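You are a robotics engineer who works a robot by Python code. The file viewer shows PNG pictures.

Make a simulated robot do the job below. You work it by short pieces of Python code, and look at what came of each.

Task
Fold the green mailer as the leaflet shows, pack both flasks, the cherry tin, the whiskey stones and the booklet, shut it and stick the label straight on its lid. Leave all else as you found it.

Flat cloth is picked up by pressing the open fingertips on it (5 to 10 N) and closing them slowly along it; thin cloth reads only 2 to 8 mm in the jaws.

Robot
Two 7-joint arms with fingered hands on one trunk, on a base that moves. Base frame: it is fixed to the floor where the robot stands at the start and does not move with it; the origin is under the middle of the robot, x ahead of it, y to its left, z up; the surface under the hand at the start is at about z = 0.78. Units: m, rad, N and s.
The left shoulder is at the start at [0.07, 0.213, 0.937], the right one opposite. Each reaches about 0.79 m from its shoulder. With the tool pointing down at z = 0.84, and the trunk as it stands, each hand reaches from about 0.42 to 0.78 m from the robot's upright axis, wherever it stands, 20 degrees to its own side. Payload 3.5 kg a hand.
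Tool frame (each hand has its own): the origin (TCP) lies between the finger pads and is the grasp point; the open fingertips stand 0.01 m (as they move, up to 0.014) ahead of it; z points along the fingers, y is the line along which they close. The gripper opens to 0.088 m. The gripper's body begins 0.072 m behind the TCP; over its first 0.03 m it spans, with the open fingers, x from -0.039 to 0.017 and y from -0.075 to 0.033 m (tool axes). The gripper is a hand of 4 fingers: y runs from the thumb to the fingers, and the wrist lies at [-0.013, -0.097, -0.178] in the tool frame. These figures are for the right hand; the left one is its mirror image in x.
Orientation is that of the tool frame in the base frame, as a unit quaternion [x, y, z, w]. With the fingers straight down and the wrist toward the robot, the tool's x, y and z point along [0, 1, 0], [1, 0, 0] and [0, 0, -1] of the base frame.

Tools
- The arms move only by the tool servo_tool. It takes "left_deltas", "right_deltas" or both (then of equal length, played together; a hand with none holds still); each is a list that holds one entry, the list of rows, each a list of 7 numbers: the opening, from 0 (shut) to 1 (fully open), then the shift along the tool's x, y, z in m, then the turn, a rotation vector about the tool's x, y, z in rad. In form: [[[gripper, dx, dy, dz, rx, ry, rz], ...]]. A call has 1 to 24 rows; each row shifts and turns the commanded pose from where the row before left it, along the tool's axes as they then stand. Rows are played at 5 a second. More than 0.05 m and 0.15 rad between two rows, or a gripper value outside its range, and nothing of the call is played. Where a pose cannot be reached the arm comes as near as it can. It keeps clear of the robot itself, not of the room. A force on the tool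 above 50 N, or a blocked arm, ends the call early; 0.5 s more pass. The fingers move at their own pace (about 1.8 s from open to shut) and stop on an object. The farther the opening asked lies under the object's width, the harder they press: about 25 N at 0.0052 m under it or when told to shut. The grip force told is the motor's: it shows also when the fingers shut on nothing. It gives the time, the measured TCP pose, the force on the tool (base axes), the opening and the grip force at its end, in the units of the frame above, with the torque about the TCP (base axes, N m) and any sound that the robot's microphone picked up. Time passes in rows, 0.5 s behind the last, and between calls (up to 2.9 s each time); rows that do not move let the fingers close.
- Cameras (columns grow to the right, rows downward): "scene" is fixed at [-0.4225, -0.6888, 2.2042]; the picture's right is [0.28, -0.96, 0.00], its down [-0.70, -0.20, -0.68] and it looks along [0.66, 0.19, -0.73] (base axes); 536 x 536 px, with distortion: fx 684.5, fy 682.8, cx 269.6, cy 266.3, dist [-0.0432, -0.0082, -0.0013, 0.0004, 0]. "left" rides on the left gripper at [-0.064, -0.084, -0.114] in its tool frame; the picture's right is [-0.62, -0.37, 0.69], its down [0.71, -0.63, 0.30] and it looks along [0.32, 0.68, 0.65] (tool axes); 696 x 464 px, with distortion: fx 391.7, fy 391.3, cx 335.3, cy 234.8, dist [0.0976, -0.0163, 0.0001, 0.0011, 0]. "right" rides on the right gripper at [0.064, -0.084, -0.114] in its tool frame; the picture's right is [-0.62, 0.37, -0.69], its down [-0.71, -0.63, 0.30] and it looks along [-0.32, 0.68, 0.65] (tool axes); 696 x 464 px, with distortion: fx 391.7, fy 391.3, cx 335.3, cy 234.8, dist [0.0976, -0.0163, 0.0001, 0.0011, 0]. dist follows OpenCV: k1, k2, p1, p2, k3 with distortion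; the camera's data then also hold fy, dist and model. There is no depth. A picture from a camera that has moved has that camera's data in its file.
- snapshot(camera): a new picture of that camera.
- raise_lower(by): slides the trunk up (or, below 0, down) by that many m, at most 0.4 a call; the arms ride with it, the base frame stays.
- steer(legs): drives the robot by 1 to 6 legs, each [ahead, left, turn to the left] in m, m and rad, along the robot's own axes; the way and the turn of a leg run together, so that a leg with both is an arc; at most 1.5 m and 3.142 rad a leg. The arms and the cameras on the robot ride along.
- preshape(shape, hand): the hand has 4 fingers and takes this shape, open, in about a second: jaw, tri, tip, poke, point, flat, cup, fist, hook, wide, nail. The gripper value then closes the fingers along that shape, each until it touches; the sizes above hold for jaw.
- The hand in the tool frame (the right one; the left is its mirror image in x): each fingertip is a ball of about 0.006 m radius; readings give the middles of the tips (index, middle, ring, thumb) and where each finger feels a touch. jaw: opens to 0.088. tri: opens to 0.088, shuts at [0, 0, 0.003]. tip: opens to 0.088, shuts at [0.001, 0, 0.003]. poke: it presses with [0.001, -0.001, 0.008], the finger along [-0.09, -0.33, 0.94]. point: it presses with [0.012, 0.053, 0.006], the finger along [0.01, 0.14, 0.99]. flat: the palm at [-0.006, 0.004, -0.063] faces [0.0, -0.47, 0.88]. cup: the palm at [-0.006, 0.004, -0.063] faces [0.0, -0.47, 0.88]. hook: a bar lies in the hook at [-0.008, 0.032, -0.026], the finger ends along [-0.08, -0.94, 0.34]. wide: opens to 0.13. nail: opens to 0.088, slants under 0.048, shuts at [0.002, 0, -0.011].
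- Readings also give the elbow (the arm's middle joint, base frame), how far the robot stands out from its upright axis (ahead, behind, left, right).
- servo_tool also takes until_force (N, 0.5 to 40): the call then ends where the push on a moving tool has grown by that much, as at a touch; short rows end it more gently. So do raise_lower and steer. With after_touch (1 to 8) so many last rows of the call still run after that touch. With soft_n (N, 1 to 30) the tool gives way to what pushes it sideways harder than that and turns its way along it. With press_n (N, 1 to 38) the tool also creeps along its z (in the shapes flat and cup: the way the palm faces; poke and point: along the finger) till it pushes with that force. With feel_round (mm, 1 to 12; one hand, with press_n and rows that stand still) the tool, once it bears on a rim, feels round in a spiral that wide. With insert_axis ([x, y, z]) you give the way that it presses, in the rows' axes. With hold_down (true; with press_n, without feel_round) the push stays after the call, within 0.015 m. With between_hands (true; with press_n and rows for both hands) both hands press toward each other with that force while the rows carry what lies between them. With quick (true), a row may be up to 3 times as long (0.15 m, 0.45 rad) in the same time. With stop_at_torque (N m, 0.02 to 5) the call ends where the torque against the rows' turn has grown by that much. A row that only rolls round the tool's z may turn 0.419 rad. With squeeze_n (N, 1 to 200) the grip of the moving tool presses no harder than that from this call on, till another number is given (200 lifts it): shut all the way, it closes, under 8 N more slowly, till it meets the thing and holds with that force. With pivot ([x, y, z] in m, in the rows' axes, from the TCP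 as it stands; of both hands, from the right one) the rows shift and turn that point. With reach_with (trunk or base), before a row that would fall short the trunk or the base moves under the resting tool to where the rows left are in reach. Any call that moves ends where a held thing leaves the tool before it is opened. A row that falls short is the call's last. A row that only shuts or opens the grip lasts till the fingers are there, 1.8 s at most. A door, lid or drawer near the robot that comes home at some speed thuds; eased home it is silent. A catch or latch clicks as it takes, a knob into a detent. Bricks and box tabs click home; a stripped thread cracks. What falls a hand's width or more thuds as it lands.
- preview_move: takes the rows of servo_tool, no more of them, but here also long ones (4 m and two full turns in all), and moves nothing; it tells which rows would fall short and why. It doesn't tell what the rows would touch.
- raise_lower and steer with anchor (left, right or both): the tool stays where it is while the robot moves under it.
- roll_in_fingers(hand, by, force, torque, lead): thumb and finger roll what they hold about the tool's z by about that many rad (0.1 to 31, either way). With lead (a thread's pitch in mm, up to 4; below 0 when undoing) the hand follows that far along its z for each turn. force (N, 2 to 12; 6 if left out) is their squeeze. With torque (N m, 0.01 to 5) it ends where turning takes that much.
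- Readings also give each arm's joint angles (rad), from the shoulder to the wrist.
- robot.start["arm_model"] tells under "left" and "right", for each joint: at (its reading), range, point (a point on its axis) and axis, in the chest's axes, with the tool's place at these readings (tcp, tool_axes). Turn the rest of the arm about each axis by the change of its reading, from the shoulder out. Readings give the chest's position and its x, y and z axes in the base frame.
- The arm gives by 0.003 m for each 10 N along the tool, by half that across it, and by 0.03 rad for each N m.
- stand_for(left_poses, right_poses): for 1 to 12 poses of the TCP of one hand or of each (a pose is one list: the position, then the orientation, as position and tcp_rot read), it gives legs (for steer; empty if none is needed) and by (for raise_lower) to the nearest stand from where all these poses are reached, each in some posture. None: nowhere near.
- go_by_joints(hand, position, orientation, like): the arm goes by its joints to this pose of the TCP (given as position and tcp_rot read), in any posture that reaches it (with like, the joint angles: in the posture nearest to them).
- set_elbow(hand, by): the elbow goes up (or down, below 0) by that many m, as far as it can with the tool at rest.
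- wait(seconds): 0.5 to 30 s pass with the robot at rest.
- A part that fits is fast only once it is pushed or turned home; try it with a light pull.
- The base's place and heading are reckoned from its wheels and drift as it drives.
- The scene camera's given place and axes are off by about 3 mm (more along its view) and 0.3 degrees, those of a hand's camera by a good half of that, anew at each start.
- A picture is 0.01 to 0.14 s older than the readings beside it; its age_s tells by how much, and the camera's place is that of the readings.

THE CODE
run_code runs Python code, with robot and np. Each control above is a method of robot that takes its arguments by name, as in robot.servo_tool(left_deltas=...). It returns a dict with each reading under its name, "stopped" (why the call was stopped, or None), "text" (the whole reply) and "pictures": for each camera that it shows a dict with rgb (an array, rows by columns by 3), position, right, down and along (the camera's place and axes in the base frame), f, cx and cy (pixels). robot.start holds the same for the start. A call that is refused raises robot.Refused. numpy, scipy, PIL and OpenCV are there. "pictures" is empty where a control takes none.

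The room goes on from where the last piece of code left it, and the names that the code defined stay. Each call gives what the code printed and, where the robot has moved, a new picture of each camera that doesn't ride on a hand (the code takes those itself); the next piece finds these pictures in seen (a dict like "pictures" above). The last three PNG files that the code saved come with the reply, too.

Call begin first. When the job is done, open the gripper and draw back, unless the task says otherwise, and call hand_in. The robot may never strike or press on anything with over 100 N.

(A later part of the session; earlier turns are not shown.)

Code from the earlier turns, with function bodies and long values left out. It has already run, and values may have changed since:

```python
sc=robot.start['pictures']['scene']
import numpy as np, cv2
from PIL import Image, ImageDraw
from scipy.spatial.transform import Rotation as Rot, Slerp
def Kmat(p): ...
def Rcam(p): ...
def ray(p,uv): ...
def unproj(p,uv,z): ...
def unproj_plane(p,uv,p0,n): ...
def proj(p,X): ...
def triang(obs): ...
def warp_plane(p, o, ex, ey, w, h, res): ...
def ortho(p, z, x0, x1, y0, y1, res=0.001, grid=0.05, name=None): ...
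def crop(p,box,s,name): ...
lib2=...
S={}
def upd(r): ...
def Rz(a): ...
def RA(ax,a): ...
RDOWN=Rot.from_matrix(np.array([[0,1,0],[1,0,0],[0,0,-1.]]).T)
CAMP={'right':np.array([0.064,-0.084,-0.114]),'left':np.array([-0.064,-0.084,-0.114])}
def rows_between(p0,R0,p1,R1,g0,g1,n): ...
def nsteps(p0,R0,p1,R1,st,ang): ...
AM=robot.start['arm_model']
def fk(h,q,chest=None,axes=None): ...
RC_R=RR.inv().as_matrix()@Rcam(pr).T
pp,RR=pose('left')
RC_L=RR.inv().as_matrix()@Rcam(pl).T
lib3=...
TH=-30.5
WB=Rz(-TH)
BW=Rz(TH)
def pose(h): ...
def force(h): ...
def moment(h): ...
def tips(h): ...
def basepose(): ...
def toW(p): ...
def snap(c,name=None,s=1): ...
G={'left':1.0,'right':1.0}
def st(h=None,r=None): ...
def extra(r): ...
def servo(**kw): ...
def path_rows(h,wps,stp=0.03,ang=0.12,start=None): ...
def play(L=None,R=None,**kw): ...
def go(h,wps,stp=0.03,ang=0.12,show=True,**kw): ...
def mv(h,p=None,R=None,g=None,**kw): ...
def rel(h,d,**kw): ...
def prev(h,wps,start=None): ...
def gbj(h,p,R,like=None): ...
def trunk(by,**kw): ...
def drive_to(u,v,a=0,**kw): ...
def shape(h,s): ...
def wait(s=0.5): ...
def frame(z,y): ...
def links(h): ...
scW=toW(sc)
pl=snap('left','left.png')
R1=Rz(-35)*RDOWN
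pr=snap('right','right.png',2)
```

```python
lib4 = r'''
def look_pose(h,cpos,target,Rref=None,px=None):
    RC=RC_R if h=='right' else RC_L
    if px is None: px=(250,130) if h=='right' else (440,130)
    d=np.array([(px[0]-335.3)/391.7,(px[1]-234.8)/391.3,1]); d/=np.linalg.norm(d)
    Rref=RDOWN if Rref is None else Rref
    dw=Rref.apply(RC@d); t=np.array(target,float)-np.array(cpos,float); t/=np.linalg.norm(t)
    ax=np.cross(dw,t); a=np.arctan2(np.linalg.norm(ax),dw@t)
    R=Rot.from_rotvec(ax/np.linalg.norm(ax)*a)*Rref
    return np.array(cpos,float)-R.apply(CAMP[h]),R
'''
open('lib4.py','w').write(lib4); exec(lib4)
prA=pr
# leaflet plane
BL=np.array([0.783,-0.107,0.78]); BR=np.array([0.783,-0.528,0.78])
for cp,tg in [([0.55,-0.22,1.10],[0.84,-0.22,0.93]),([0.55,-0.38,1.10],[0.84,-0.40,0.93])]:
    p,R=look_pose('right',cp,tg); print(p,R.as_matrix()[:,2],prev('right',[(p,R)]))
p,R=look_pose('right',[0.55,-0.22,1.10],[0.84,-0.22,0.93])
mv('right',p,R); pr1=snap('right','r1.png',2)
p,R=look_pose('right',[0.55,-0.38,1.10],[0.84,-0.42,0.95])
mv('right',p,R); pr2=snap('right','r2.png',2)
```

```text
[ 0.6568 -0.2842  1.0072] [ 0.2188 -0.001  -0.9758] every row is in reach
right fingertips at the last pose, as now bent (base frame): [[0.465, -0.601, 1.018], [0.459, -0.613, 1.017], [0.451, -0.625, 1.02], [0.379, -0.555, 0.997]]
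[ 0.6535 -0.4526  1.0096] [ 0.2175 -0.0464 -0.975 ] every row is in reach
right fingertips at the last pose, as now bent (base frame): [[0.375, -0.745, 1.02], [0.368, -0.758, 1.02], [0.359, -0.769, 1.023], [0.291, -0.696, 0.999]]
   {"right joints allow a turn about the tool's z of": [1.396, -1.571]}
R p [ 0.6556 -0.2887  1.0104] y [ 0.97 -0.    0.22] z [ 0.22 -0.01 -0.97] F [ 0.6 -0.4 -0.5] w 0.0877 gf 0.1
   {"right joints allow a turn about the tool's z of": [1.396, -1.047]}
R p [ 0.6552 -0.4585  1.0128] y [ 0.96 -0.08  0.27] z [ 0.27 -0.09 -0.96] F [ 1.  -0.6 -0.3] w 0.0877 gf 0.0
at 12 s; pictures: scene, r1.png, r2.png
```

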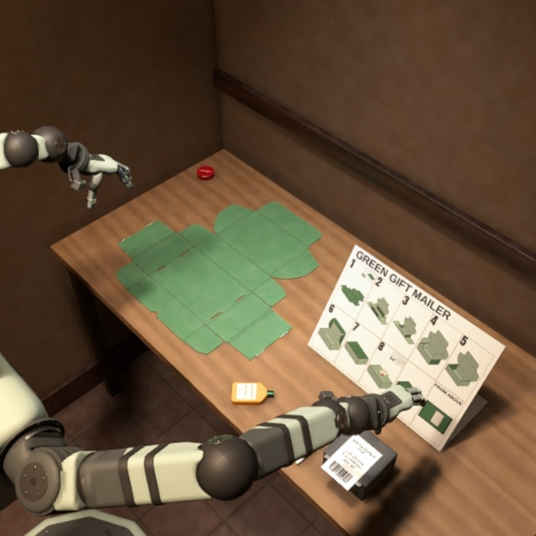

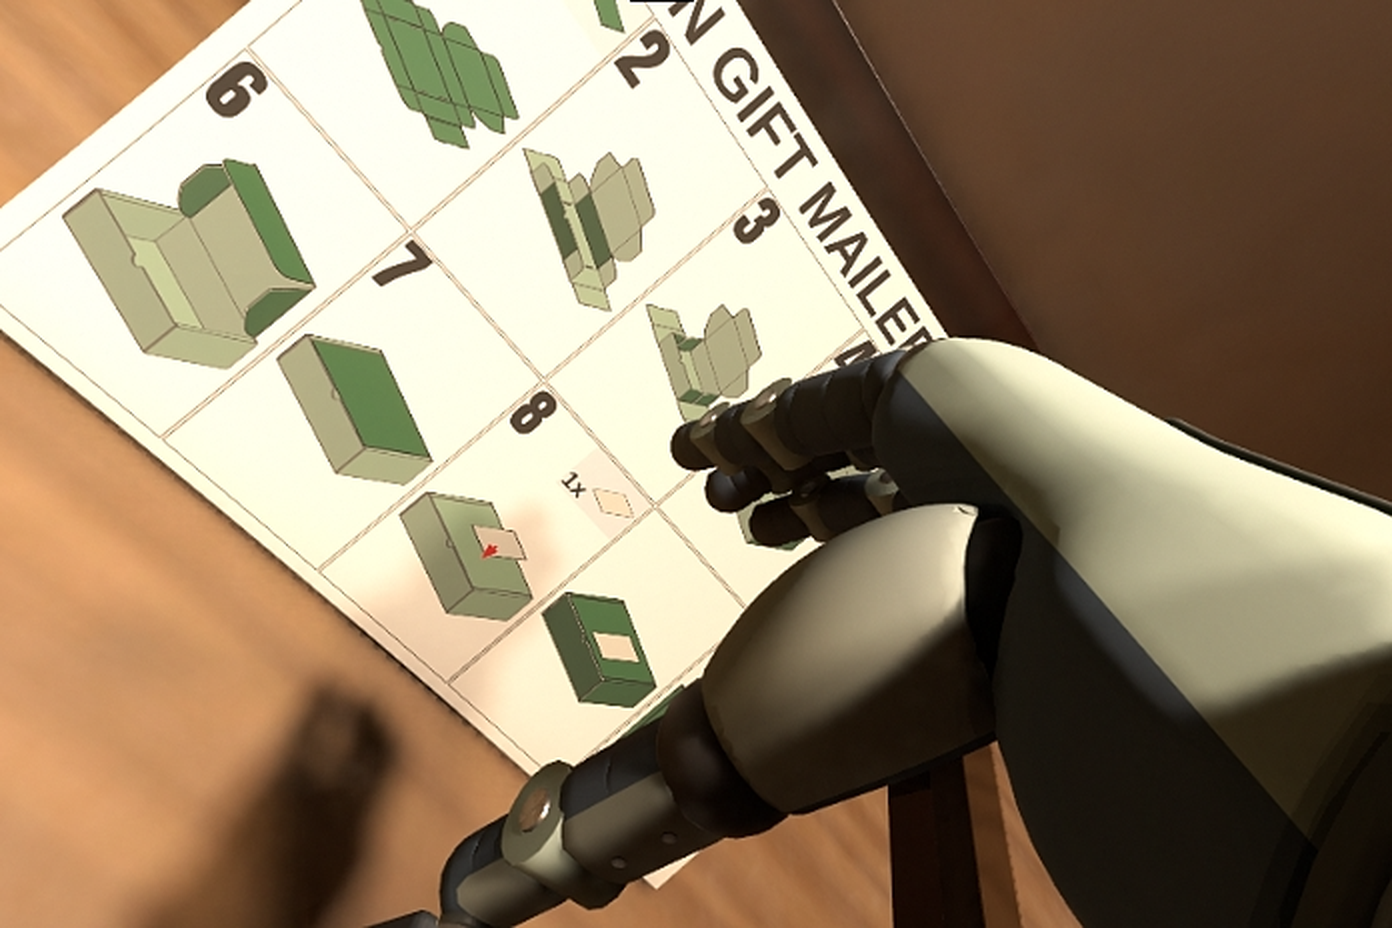

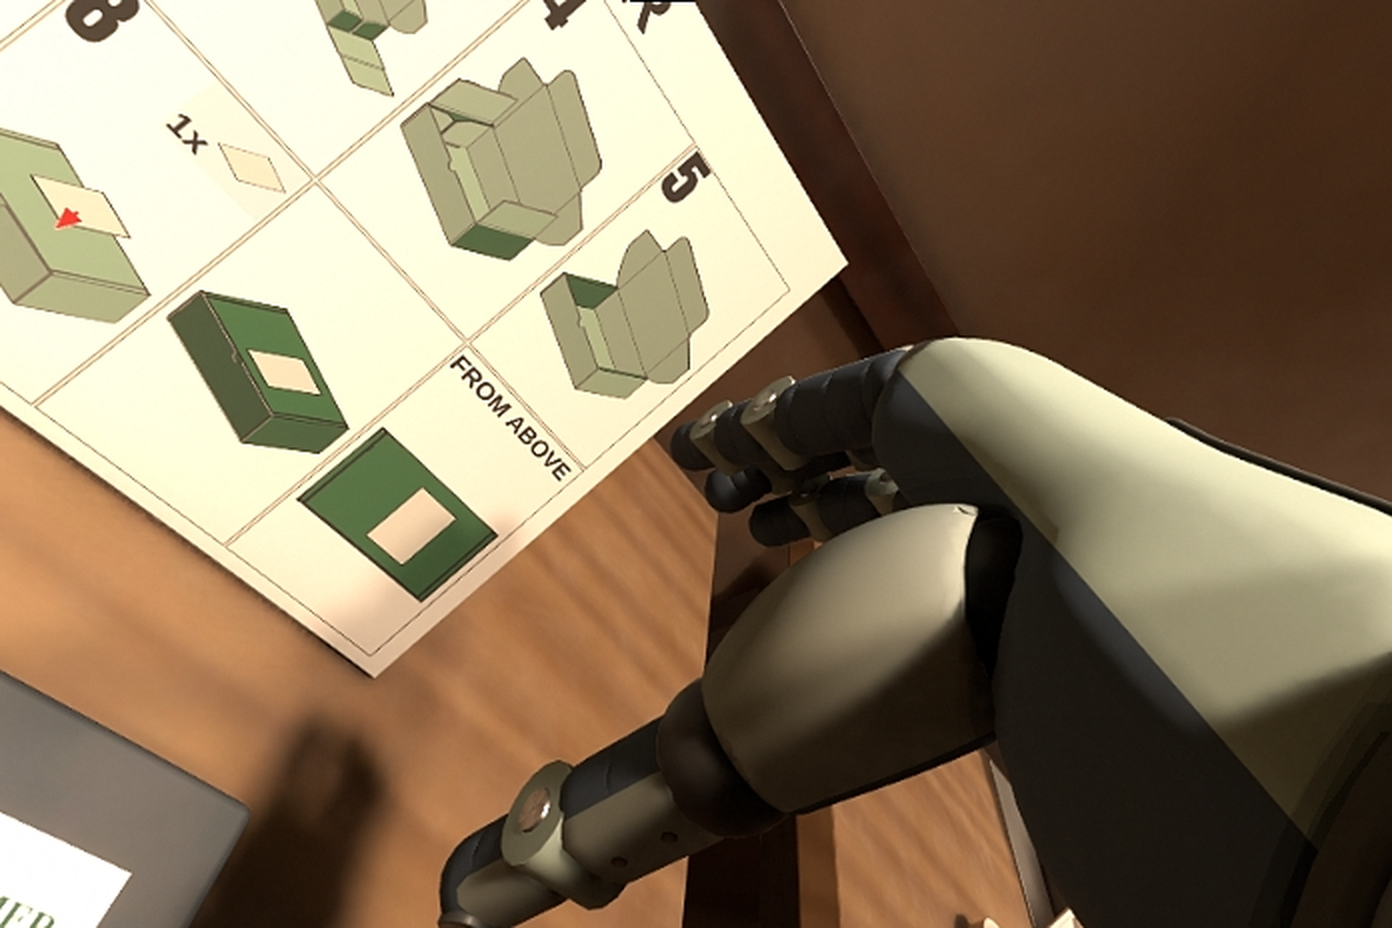

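```python
TR,e=triang([(pr2,(424,132)),(scW,(505.3,346.5))]); print(TR,e)
BR,e=triang([(pr2,(187,338.5)),(prA,(304.5,184.5)),(scW,(441,451.5))]); print(BR,e)
dn=(BR-TR); H=np.linalg.norm(dn); dn/=H; print(H,dn)
ex=np.array([0,-1.,0]); o=TR-ex*0.425
a=warp_plane(pr1,o,ex,dn,0.43,0.31,0.0003); b=warp_plane(pr2,o,ex,dn,0.43,0.31,0.0003)
Image.fromarray(a).save('a.png'); Image.fromarray(b).save('b.png')
```

```text
[ 0.9311 -0.5293  1.0461] [array([ 0., -0.]), array([0., 0.])]
[ 0.7831 -0.5318  0.7809] [array([ 2.9, -0.5]), array([-1. , -1.2]), array([-0.8,  0.9])]
0.30370230952164073 [-0.4873 -0.0082 -0.8732]
at 12 s; pictures: a.png, b.png
```

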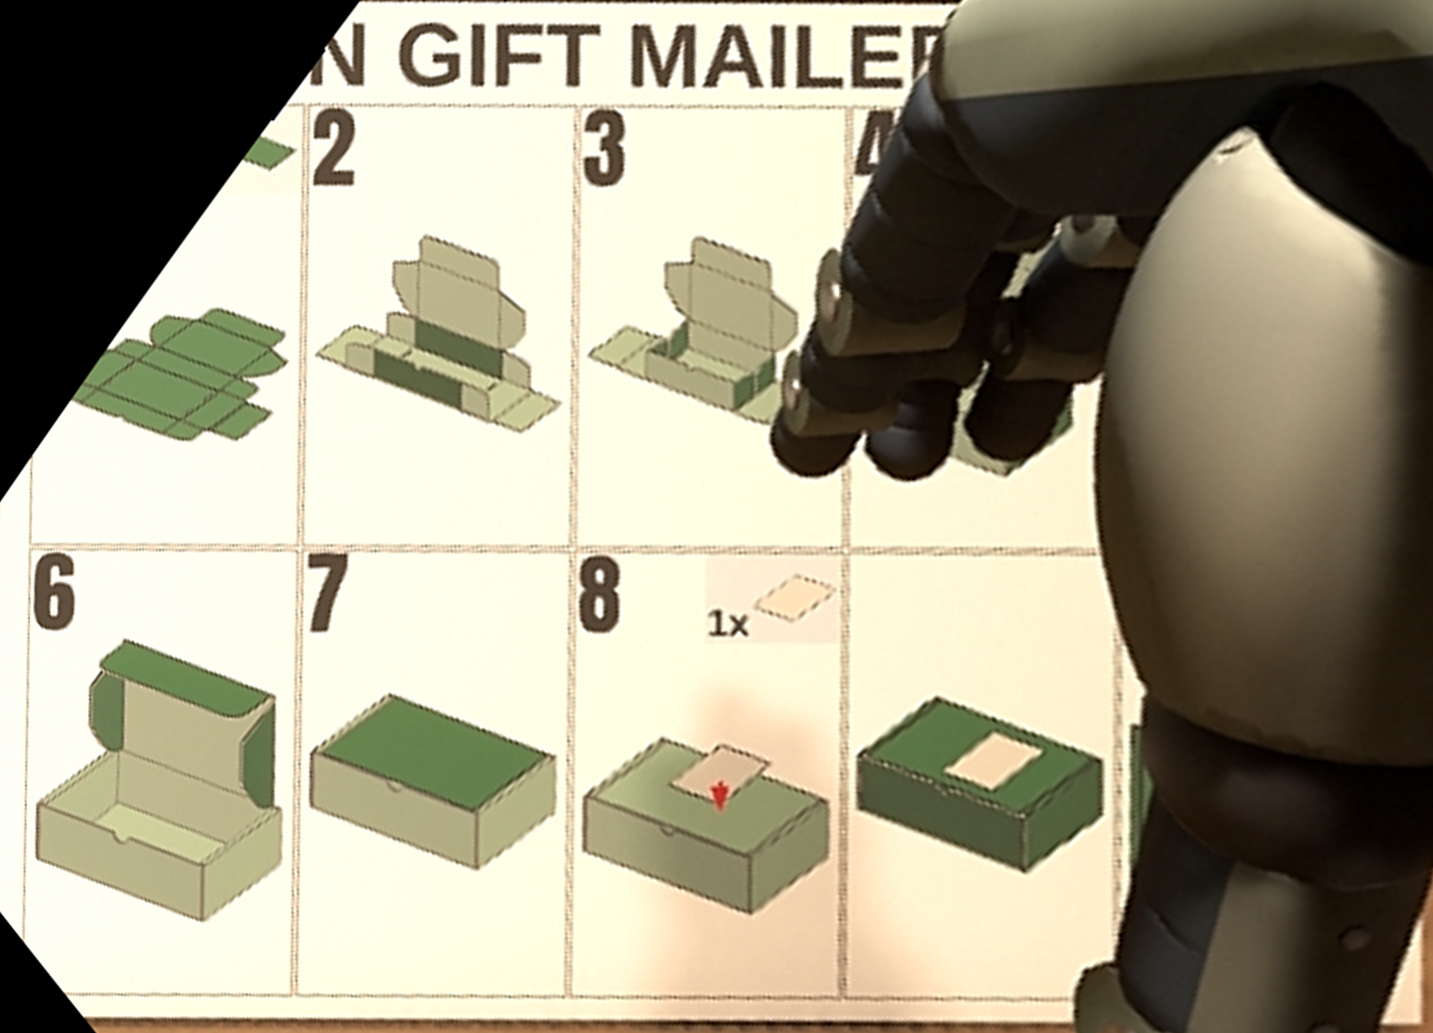

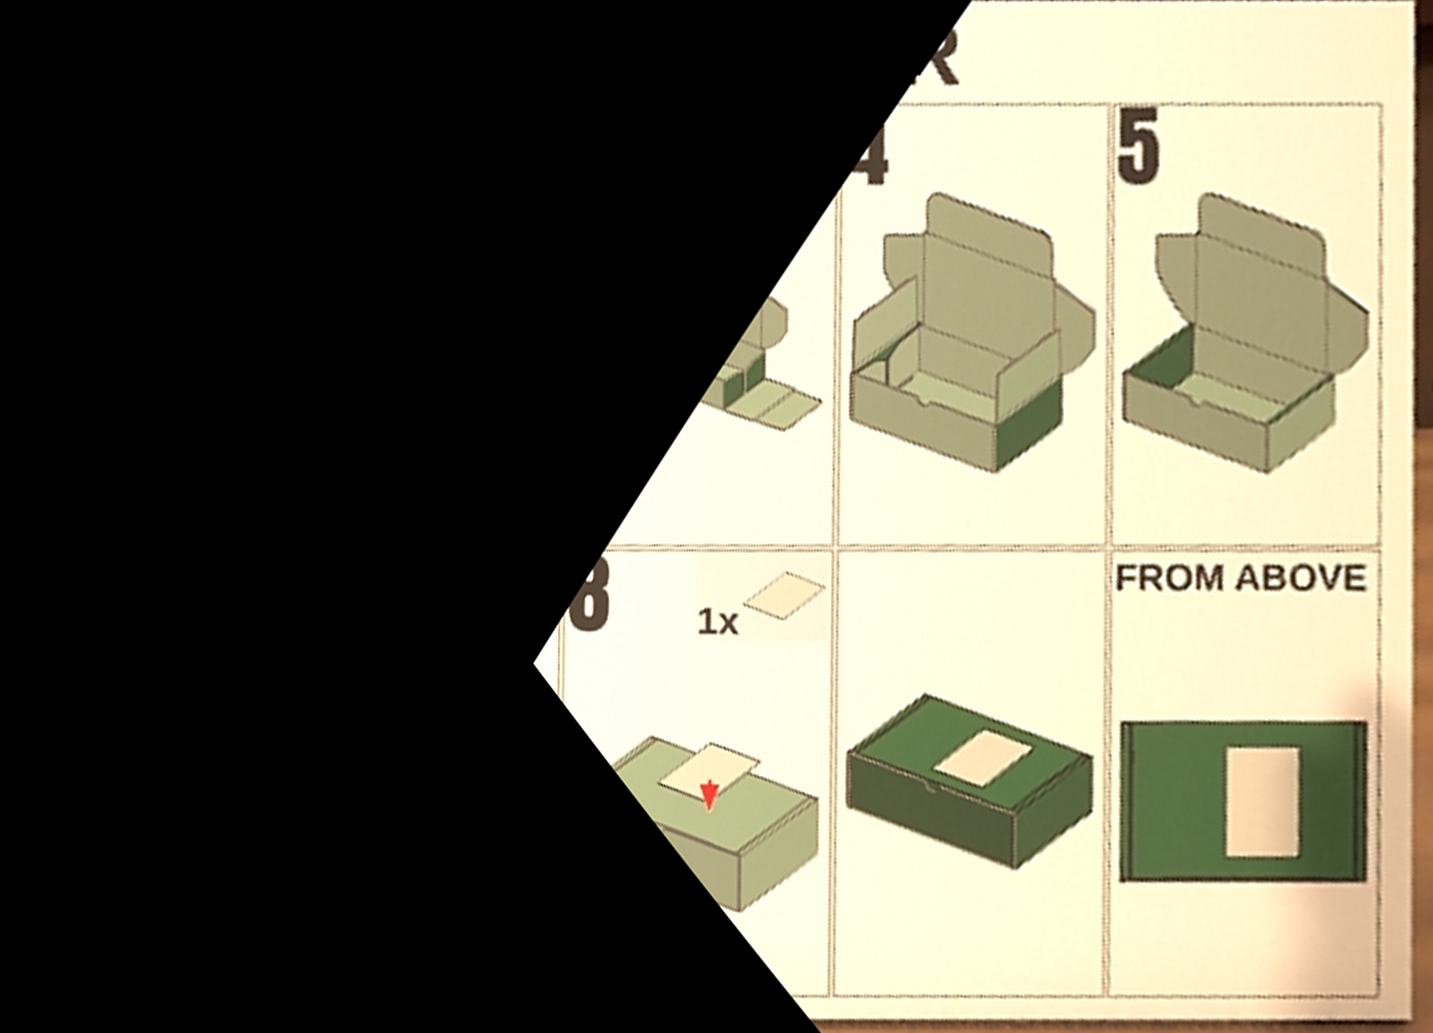

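```python
mv('right',[0.58,-0.35,1.25],RDOWN)
prB=snap('right','r1.png',2)
p,R=look_pose('left',[0.62,0.20,1.25],[1.0,-0.2,0.78]); print(p,R.as_matrix()[:,2],prev('left',[(p,R)]))
mv('left',p,R)
plB=snap('left','l1.png',2)
```

```text
{"right joints allow a turn about the tool's z of": [1.222, -0.873]}
R p [ 0.5806 -0.3514  1.2534] y [ 1.   -0.01 -0.  ] z [-0. -0. -1.] F [-0.5  0.4 -0.2] w 0.0877 gf 0.0
[0.7019 0.181  1.1193] [-0.16   -0.3557 -0.9208] every row is in reach
left fingertips at the last pose, as now bent (base frame): [[0.72, -0.242, 1.12], [0.73, -0.235, 1.113], [0.742, -0.227, 1.11], [0.665, -0.159, 1.12]]
   {"left joints allow a turn about the tool's z of": [0.0, -0.873]}
L p [0.7029 0.1795 1.1191] y [ 0.92 -0.39 -0.01] z [-0.16 -0.35 -0.92] F [ 0.4 -0.1  0. ] w 0.0875 gf 0.0
at 18 s; pictures: scene, r1.png, l1.png
```

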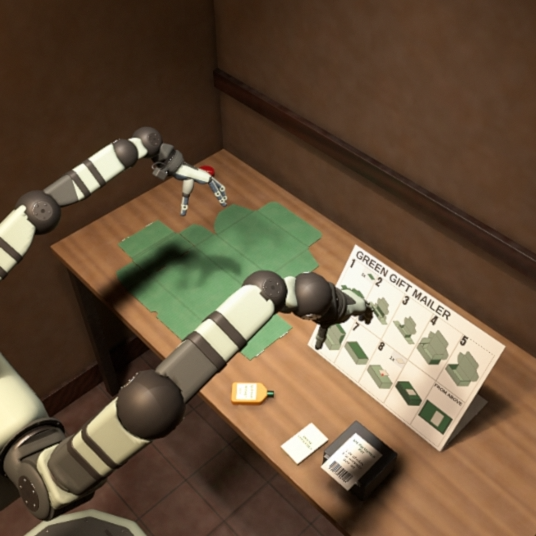

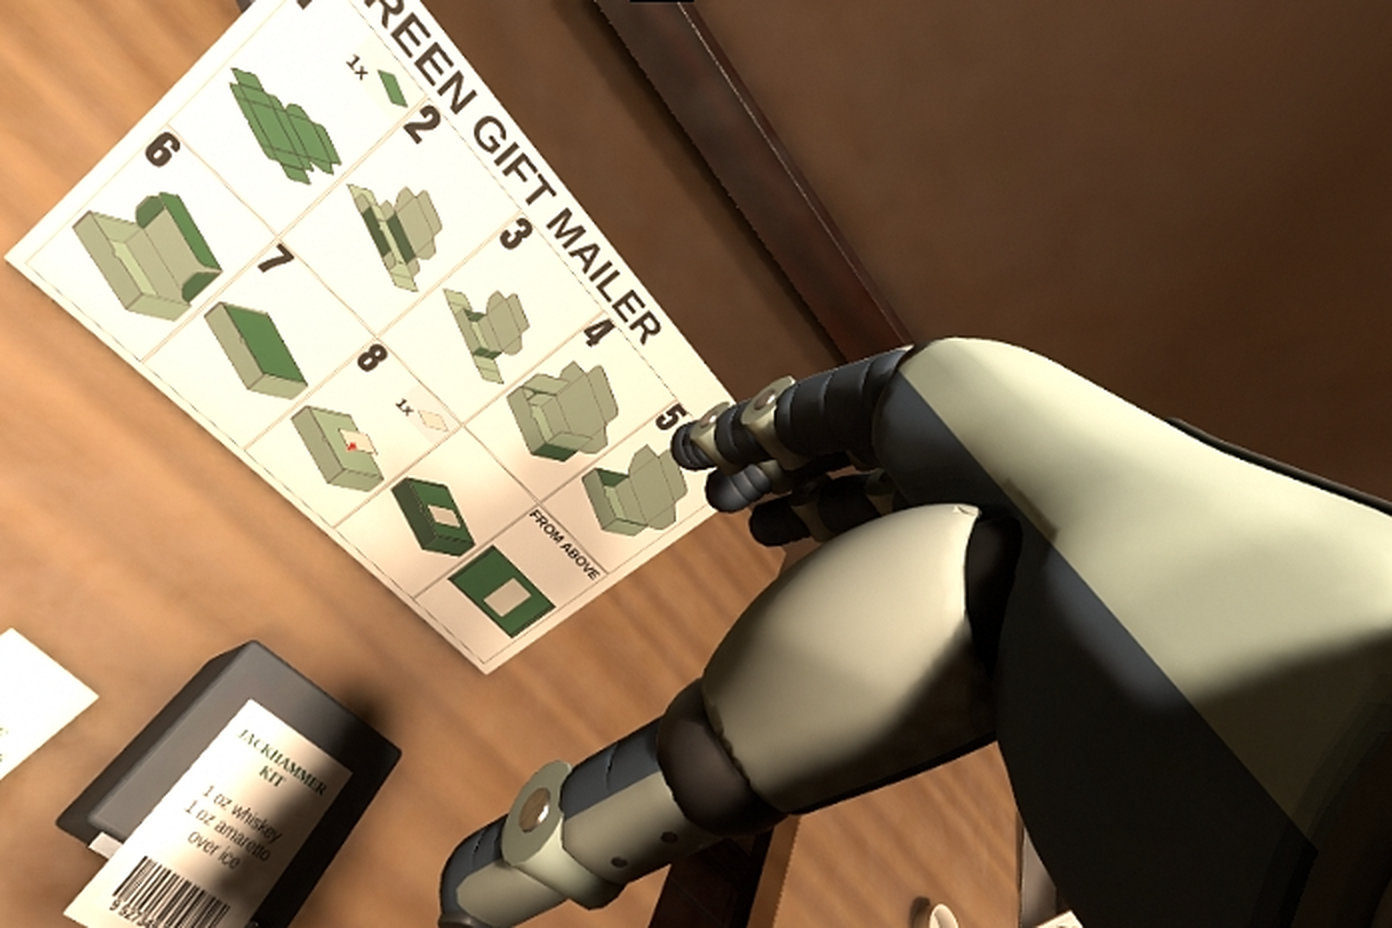

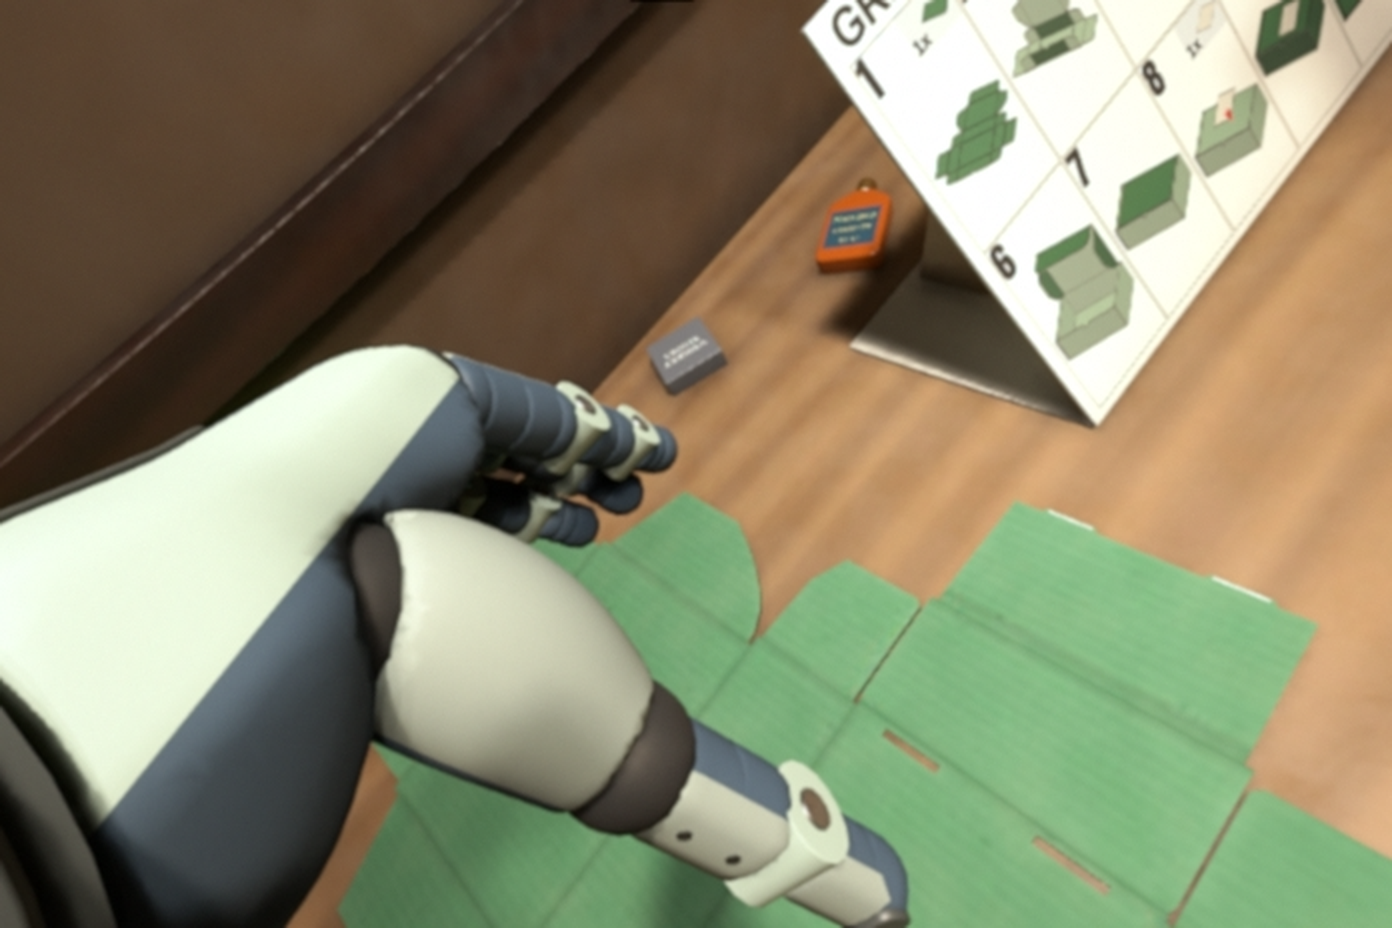

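```python
print('flask2',unproj(plB,(427,114),0.80),'stones',unproj(plB,(343,175),0.80))
L=path_rows('left',[([0.48,0.22,1.15],RDOWN)]); Rr=path_rows('right',[([0.48,-0.17,1.15],RDOWN)])
play(L=L,R=Rr)
drive_to(0.10,0.20,0)
print(S['stands out'])
p,R=look_pose('right',[0.55,0.15,1.15],[0.72,0.16,0.78]); print(p,R.as_matrix()[:,1:].T,prev('right',[(p,R)]))
mv('right',p,R)
pa=snap('right','r1.png',2)
ortho(pa,0.783,0.48,1.15,-0.1,0.6,res=0.0005,name='a.png')
```

```text
flask2 [ 1.033  -0.2074  0.8   ] stones [ 1.0905 -0.0383  0.8   ]
   {"left joints allow a turn about the tool's z of": [4.014, -1.745], "right joints allow a turn about the tool's z of": [1.571, -4.189]}
base [ 0.1019  0.2004 -0.0387]
[0.545, 0.265, 0.46, 0.403]
[0.5853 0.0891 1.0115] [[ 0.9251  0.0202 -0.3793]
 [-0.3796  0.0118 -0.9251]] every row is in reach
right fingertips at the last pose, as now bent (base frame): [[0.59, -0.24, 0.991], [0.584, -0.252, 0.99], [0.578, -0.265, 0.992], [0.508, -0.2, 1.03]]
   {"right joints allow a turn about the tool's z of": [1.222, -2.618]}
R p [0.5845 0.0835 1.011 ] y [ 0.92  0.02 -0.38] z [-0.38  0.01 -0.92] F [ 0.4 -0.3 -0.6] w 0.0877 gf 0.1
at 24 s; pictures: scene, r1.png, a.png
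```

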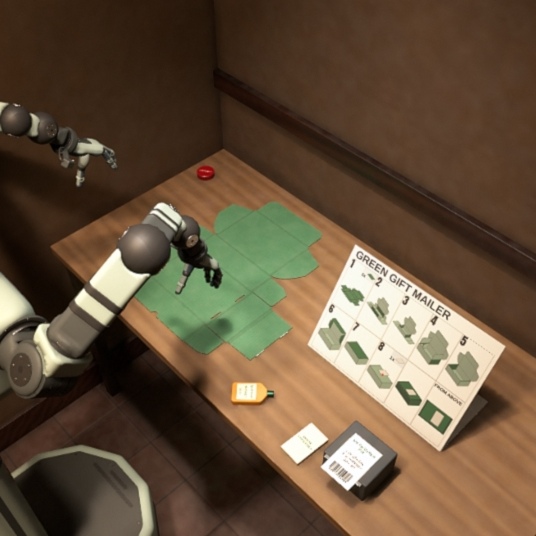

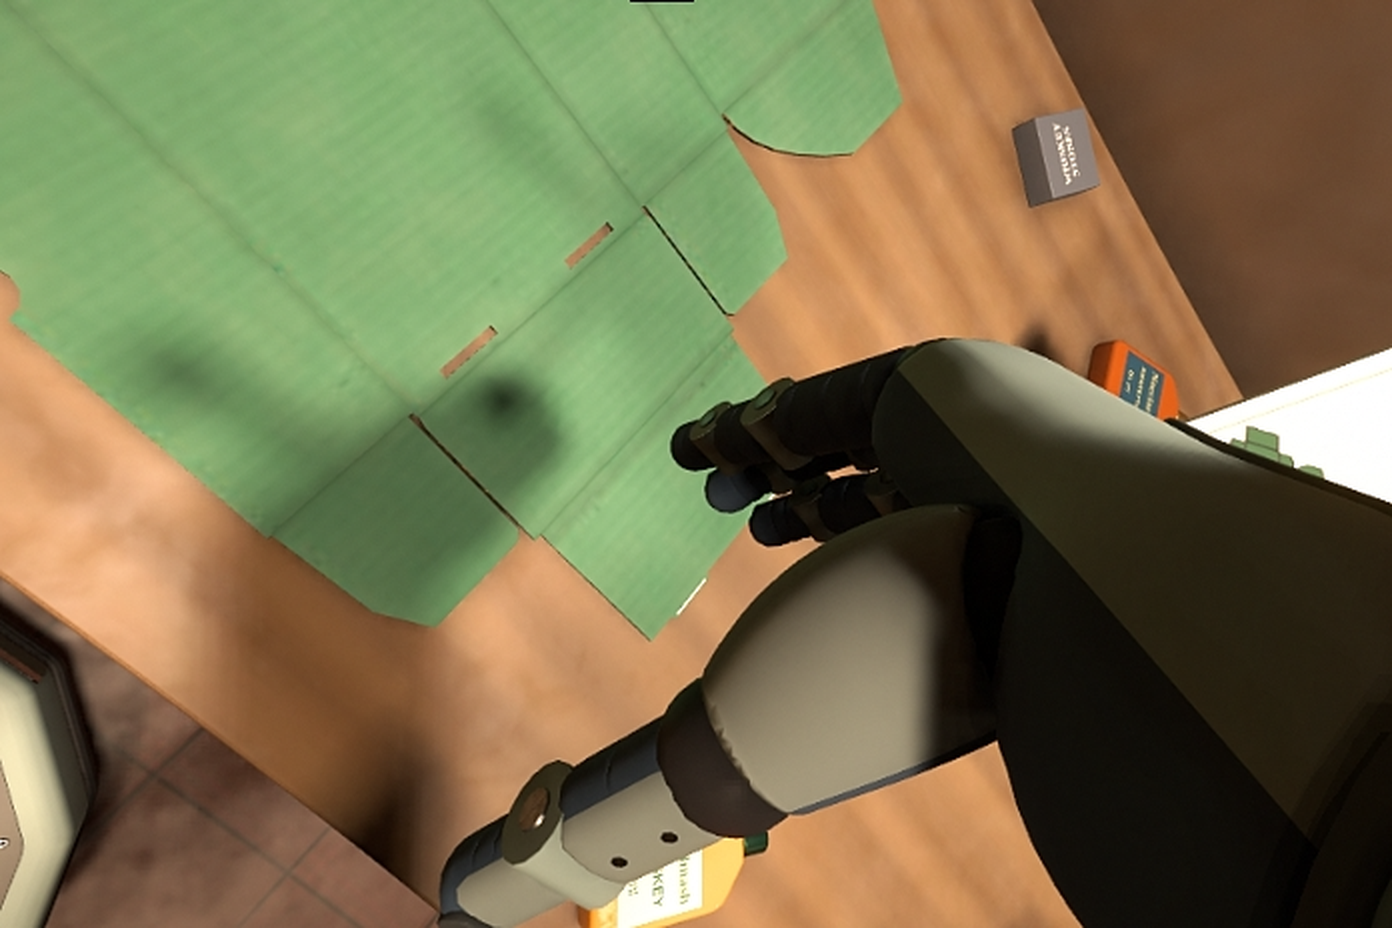

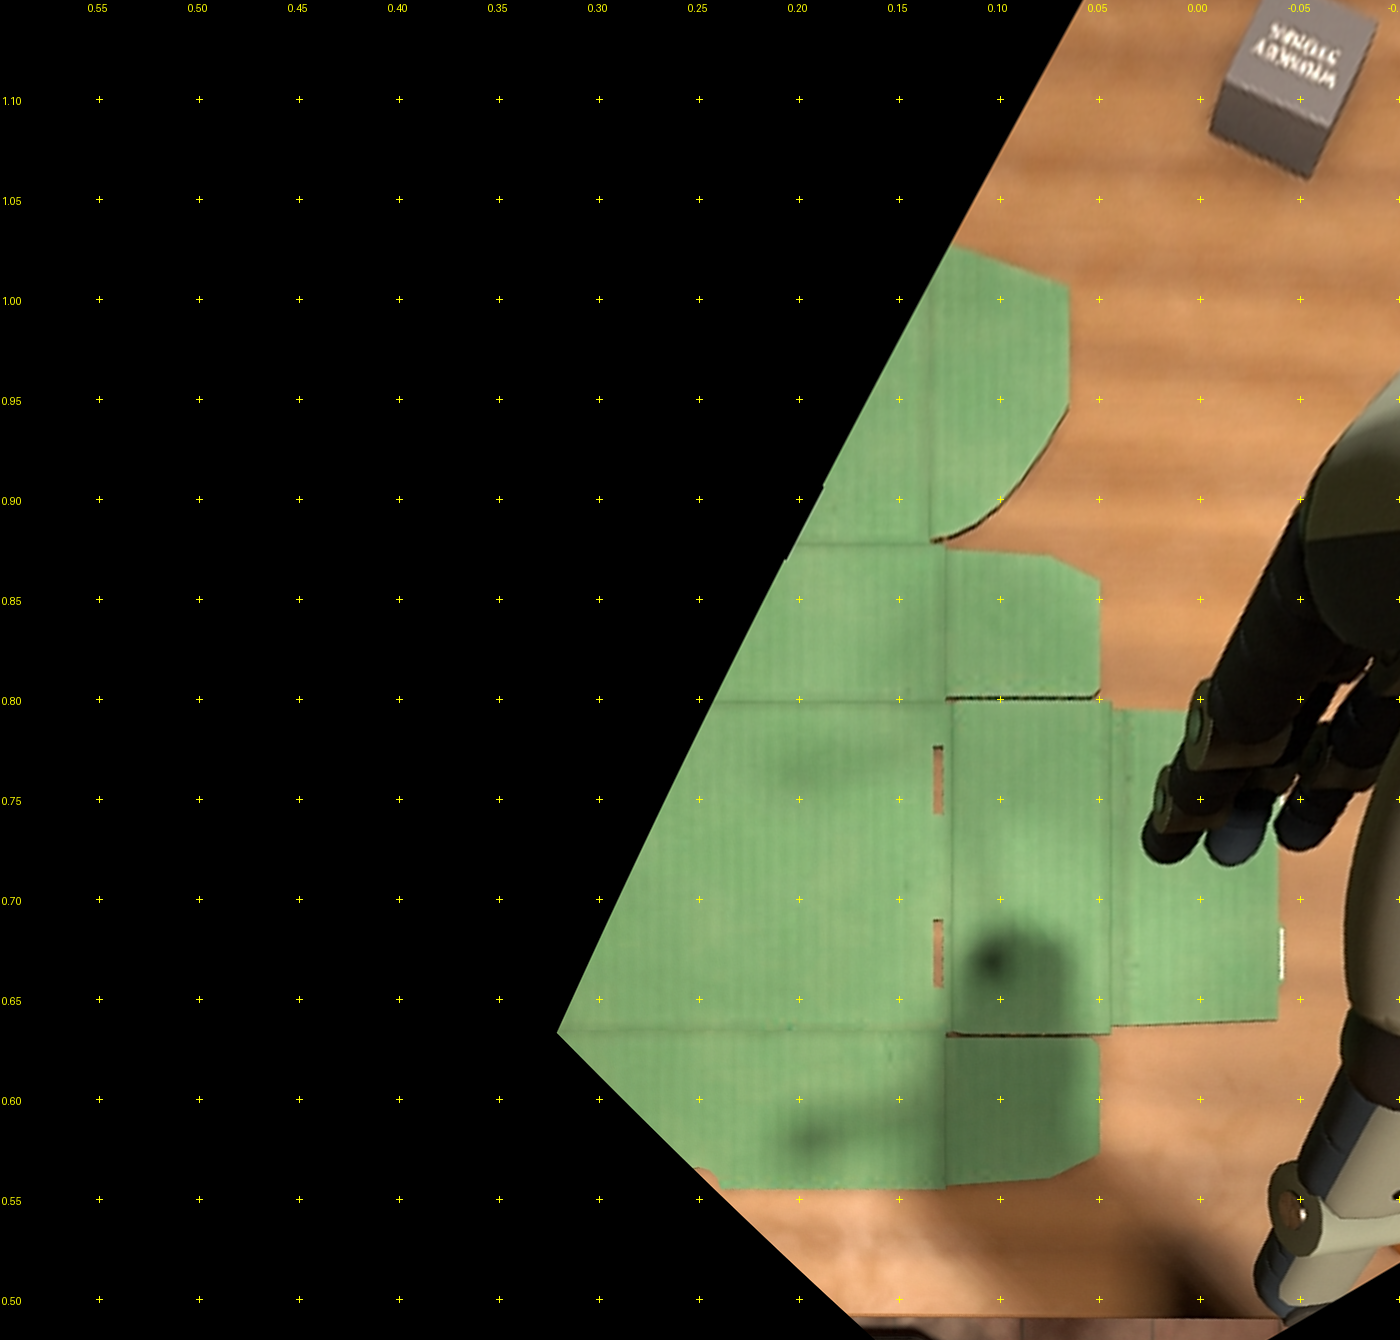

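```python
drive_to(0.10,0.13,0)
print(links('left'))
shape('left','nail')
print(S['left_fingertips'])
mv('left',[0.62,0.25,1.10],RDOWN,g=0.5)
print(S['left_fingertips'],S['stands out'])
p,R=look_pose('right',[0.56,0.03,1.17],[0.62,0.25,1.12],Rref=Rz(70)*RDOWN); print(p,R.as_matrix()[:,1:].T,prev('right',[(p,R)]))
```

```text
base [0.0944 0.1266 0.0186]
[[0.1678 0.2731 1.1861]
 [0.1678 0.3406 1.1862]
 [0.1879 0.3955 1.2526]
 [0.2597 0.5097 1.4117]
 [0.4202 0.3578 1.3778]
 [0.474  0.3623 1.3297]
 [0.507  0.3621 1.2857]]
[[0.0004, 0.0497, 0.0025], [0.0083, -0.0029, -0.0379], [0.0216, -0.0059, -0.0421], [0.0006, -0.0507, 0.0012]]
   {"left joints allow a turn about the tool's z of": [4.363, -1.222]}
L p [0.6227 0.2502 1.1009] y [1. 0. 0.] z [ 0. -0. -1.] F [-0.   0.2  0.2] w 0.0438 gf 0.1
[[-0.0004, 0.0269, -0.0109], [0.0069, -0.0026, -0.0388], [0.021, -0.006, -0.0473], [-0.0003, -0.0285, -0.0119]] [0.585, 0.265, 0.362, 0.342]
[0.655  0.1385 1.1123] [[ 0.2541  0.8223  0.5092]
 [ 0.1068  0.4994 -0.8598]] every row is in reach
right fingertips at the last pose, as now bent (base frame): [[0.665, -0.181, 1.134], [0.676, -0.19, 1.134], [0.684, -0.202, 1.136], [0.605, -0.243, 1.085]]
at 29 s; pictures: scene
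```

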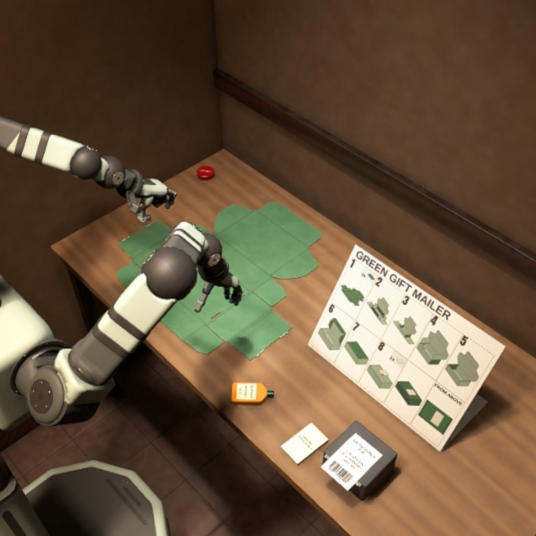

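```python
p,R=look_pose('right',[0.58,-0.02,1.17],[0.61,0.25,1.14],Rref=Rz(60)*RDOWN); print(p,R.as_matrix()[:,1:].T,prev('right',[(p,R)]))
mv('right',p,R)
shape('right','nail'); mv('right',g=0.5); wait(1)
pb=snap('right','r1.png',2)
print(S['right_fingertips'])
pl=snap('left','l1.png',2)
```

```text
[0.6528 0.1069 1.1176] [[ 0.2138  0.7815  0.5861]
 [-0.0658  0.6102 -0.7895]] every row is in reach
right fingertips at the last pose, as now bent (base frame): [[0.644, -0.208, 1.144], [0.655, -0.216, 1.142], [0.665, -0.226, 1.141], [0.59, -0.268, 1.086]]
   {"right joints allow a turn about the tool's z of": [2.967, -0.698]}
R p [0.6562 0.109  1.1172] y [0.21 0.78 0.59] z [-0.06  0.61 -0.79] F [ 0.4  0.6 -0.6] w 0.0877 gf 0.0
   {'left_mean force': [-0.05, -0.04, 0.02], 'right_mean force': [-0.18, 0.02, -0.03], "right joints allow a turn about the tool's z of": [2.967, -0.698]}
R p [0.6556 0.1082 1.1161] y [0.21 0.78 0.59] z [-0.06  0.61 -0.79] F [ 0.1 -0.3  0.5] w 0.0431 gf 0.1
   {'left_mean force': [-0.13, -0.51, -0.01], 'right_mean force': [0.21, 0.0, 0.19]}
[[0.001, 0.0281, -0.0098], [-0.008, -0.0032, -0.0398], [-0.0211, -0.006, -0.0461], [0.0, -0.028, -0.0113]]
at 37 s; pictures: scene, r1.png, l1.png
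```

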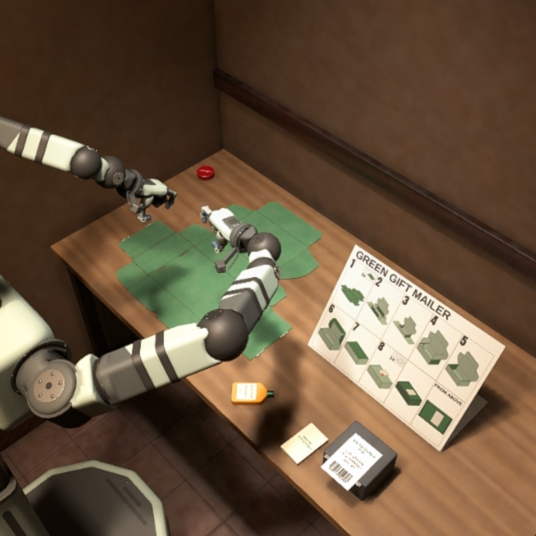

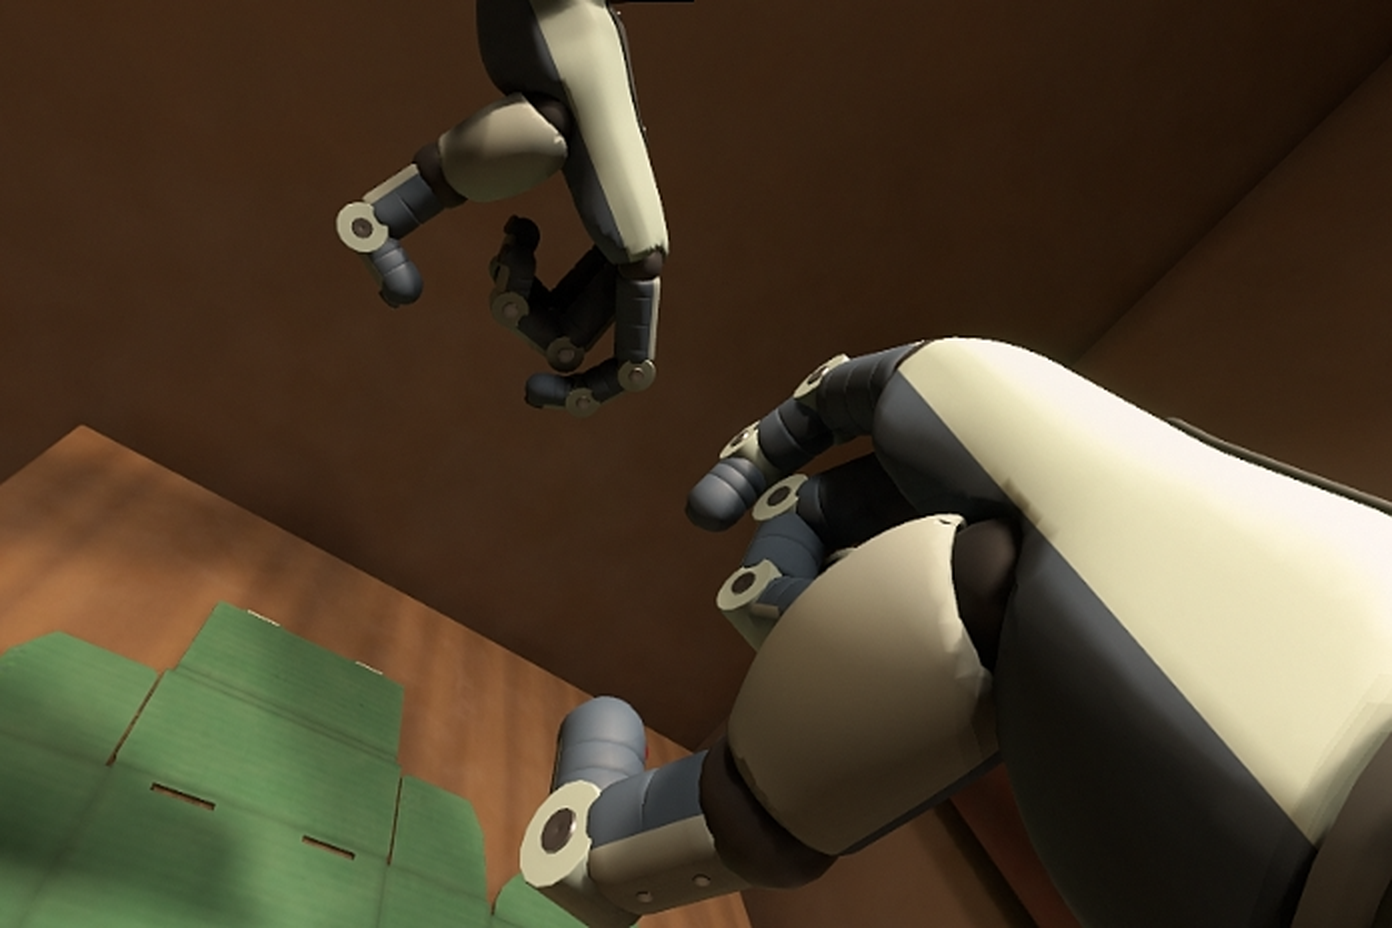

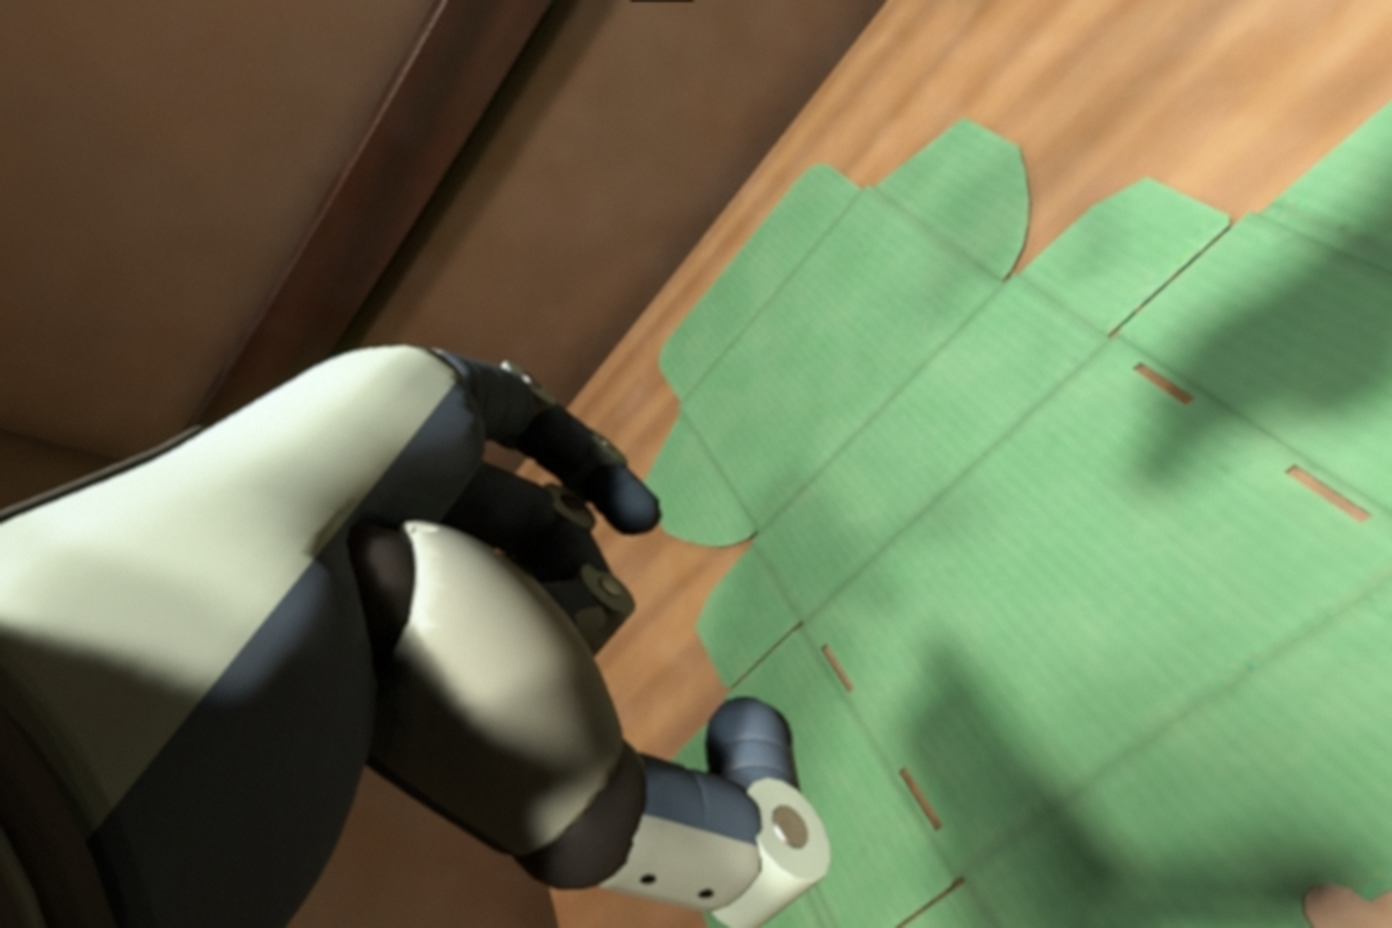

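```python
p,R=pose('left')
im=warp_plane(pb,p+R.apply([0,-0.10,-0.14]),R.apply([0,1,0]),R.apply([0,0,1]),0.18,0.17,0.00015)
I=Image.fromarray(np.clip((im/255.)**0.55*255,0,255).astype(np.uint8)); D=ImageDraw.Draw(I)
for y in np.arange(-0.10,0.08,0.01):
    for z in np.arange(-0.14,0.03,0.01):
        a,b=(y+0.1)/0.00015,(z+0.14)/0.00015; D.line([a-3,b,a+3,b],fill=(255,255,0)); D.line([a,b-3,a,b+3],fill=(255,255,0))
    D.text((a-10,2),'%.2f'%y,fill=(255,255,0))
for z in np.arange(-0.14,0.03,0.01): D.text((2,(z+0.14)/0.00015-5),'%.2f'%z,fill=(255,255,0))
I.save('a.png')
print(S['left_fingertips'])
# wall corner line: seen in scene and in pb
n1=np.cross(*ray(scW,[(212,5),(221,140)])); n2=np.cross(*ray(pb,[(695,22),(540,168)]))
A=np.array([n1,n2,[0,0,1]]); print(np.linalg.solve(A,[n1@scW['position'],n2@pb['position'],1.0]))
ortho(pb,0.782,0.48,1.2,0.2,0.7,res=0.0005,name='b.png')
```

```text
[[-0.0004, 0.0269, -0.0109], [0.0069, -0.0026, -0.0388], [0.021, -0.006, -0.0473], [-0.0003, -0.0285, -0.0119]]
[1.7763 1.4493 1.    ]
at 37 s; pictures: a.png, b.png
```

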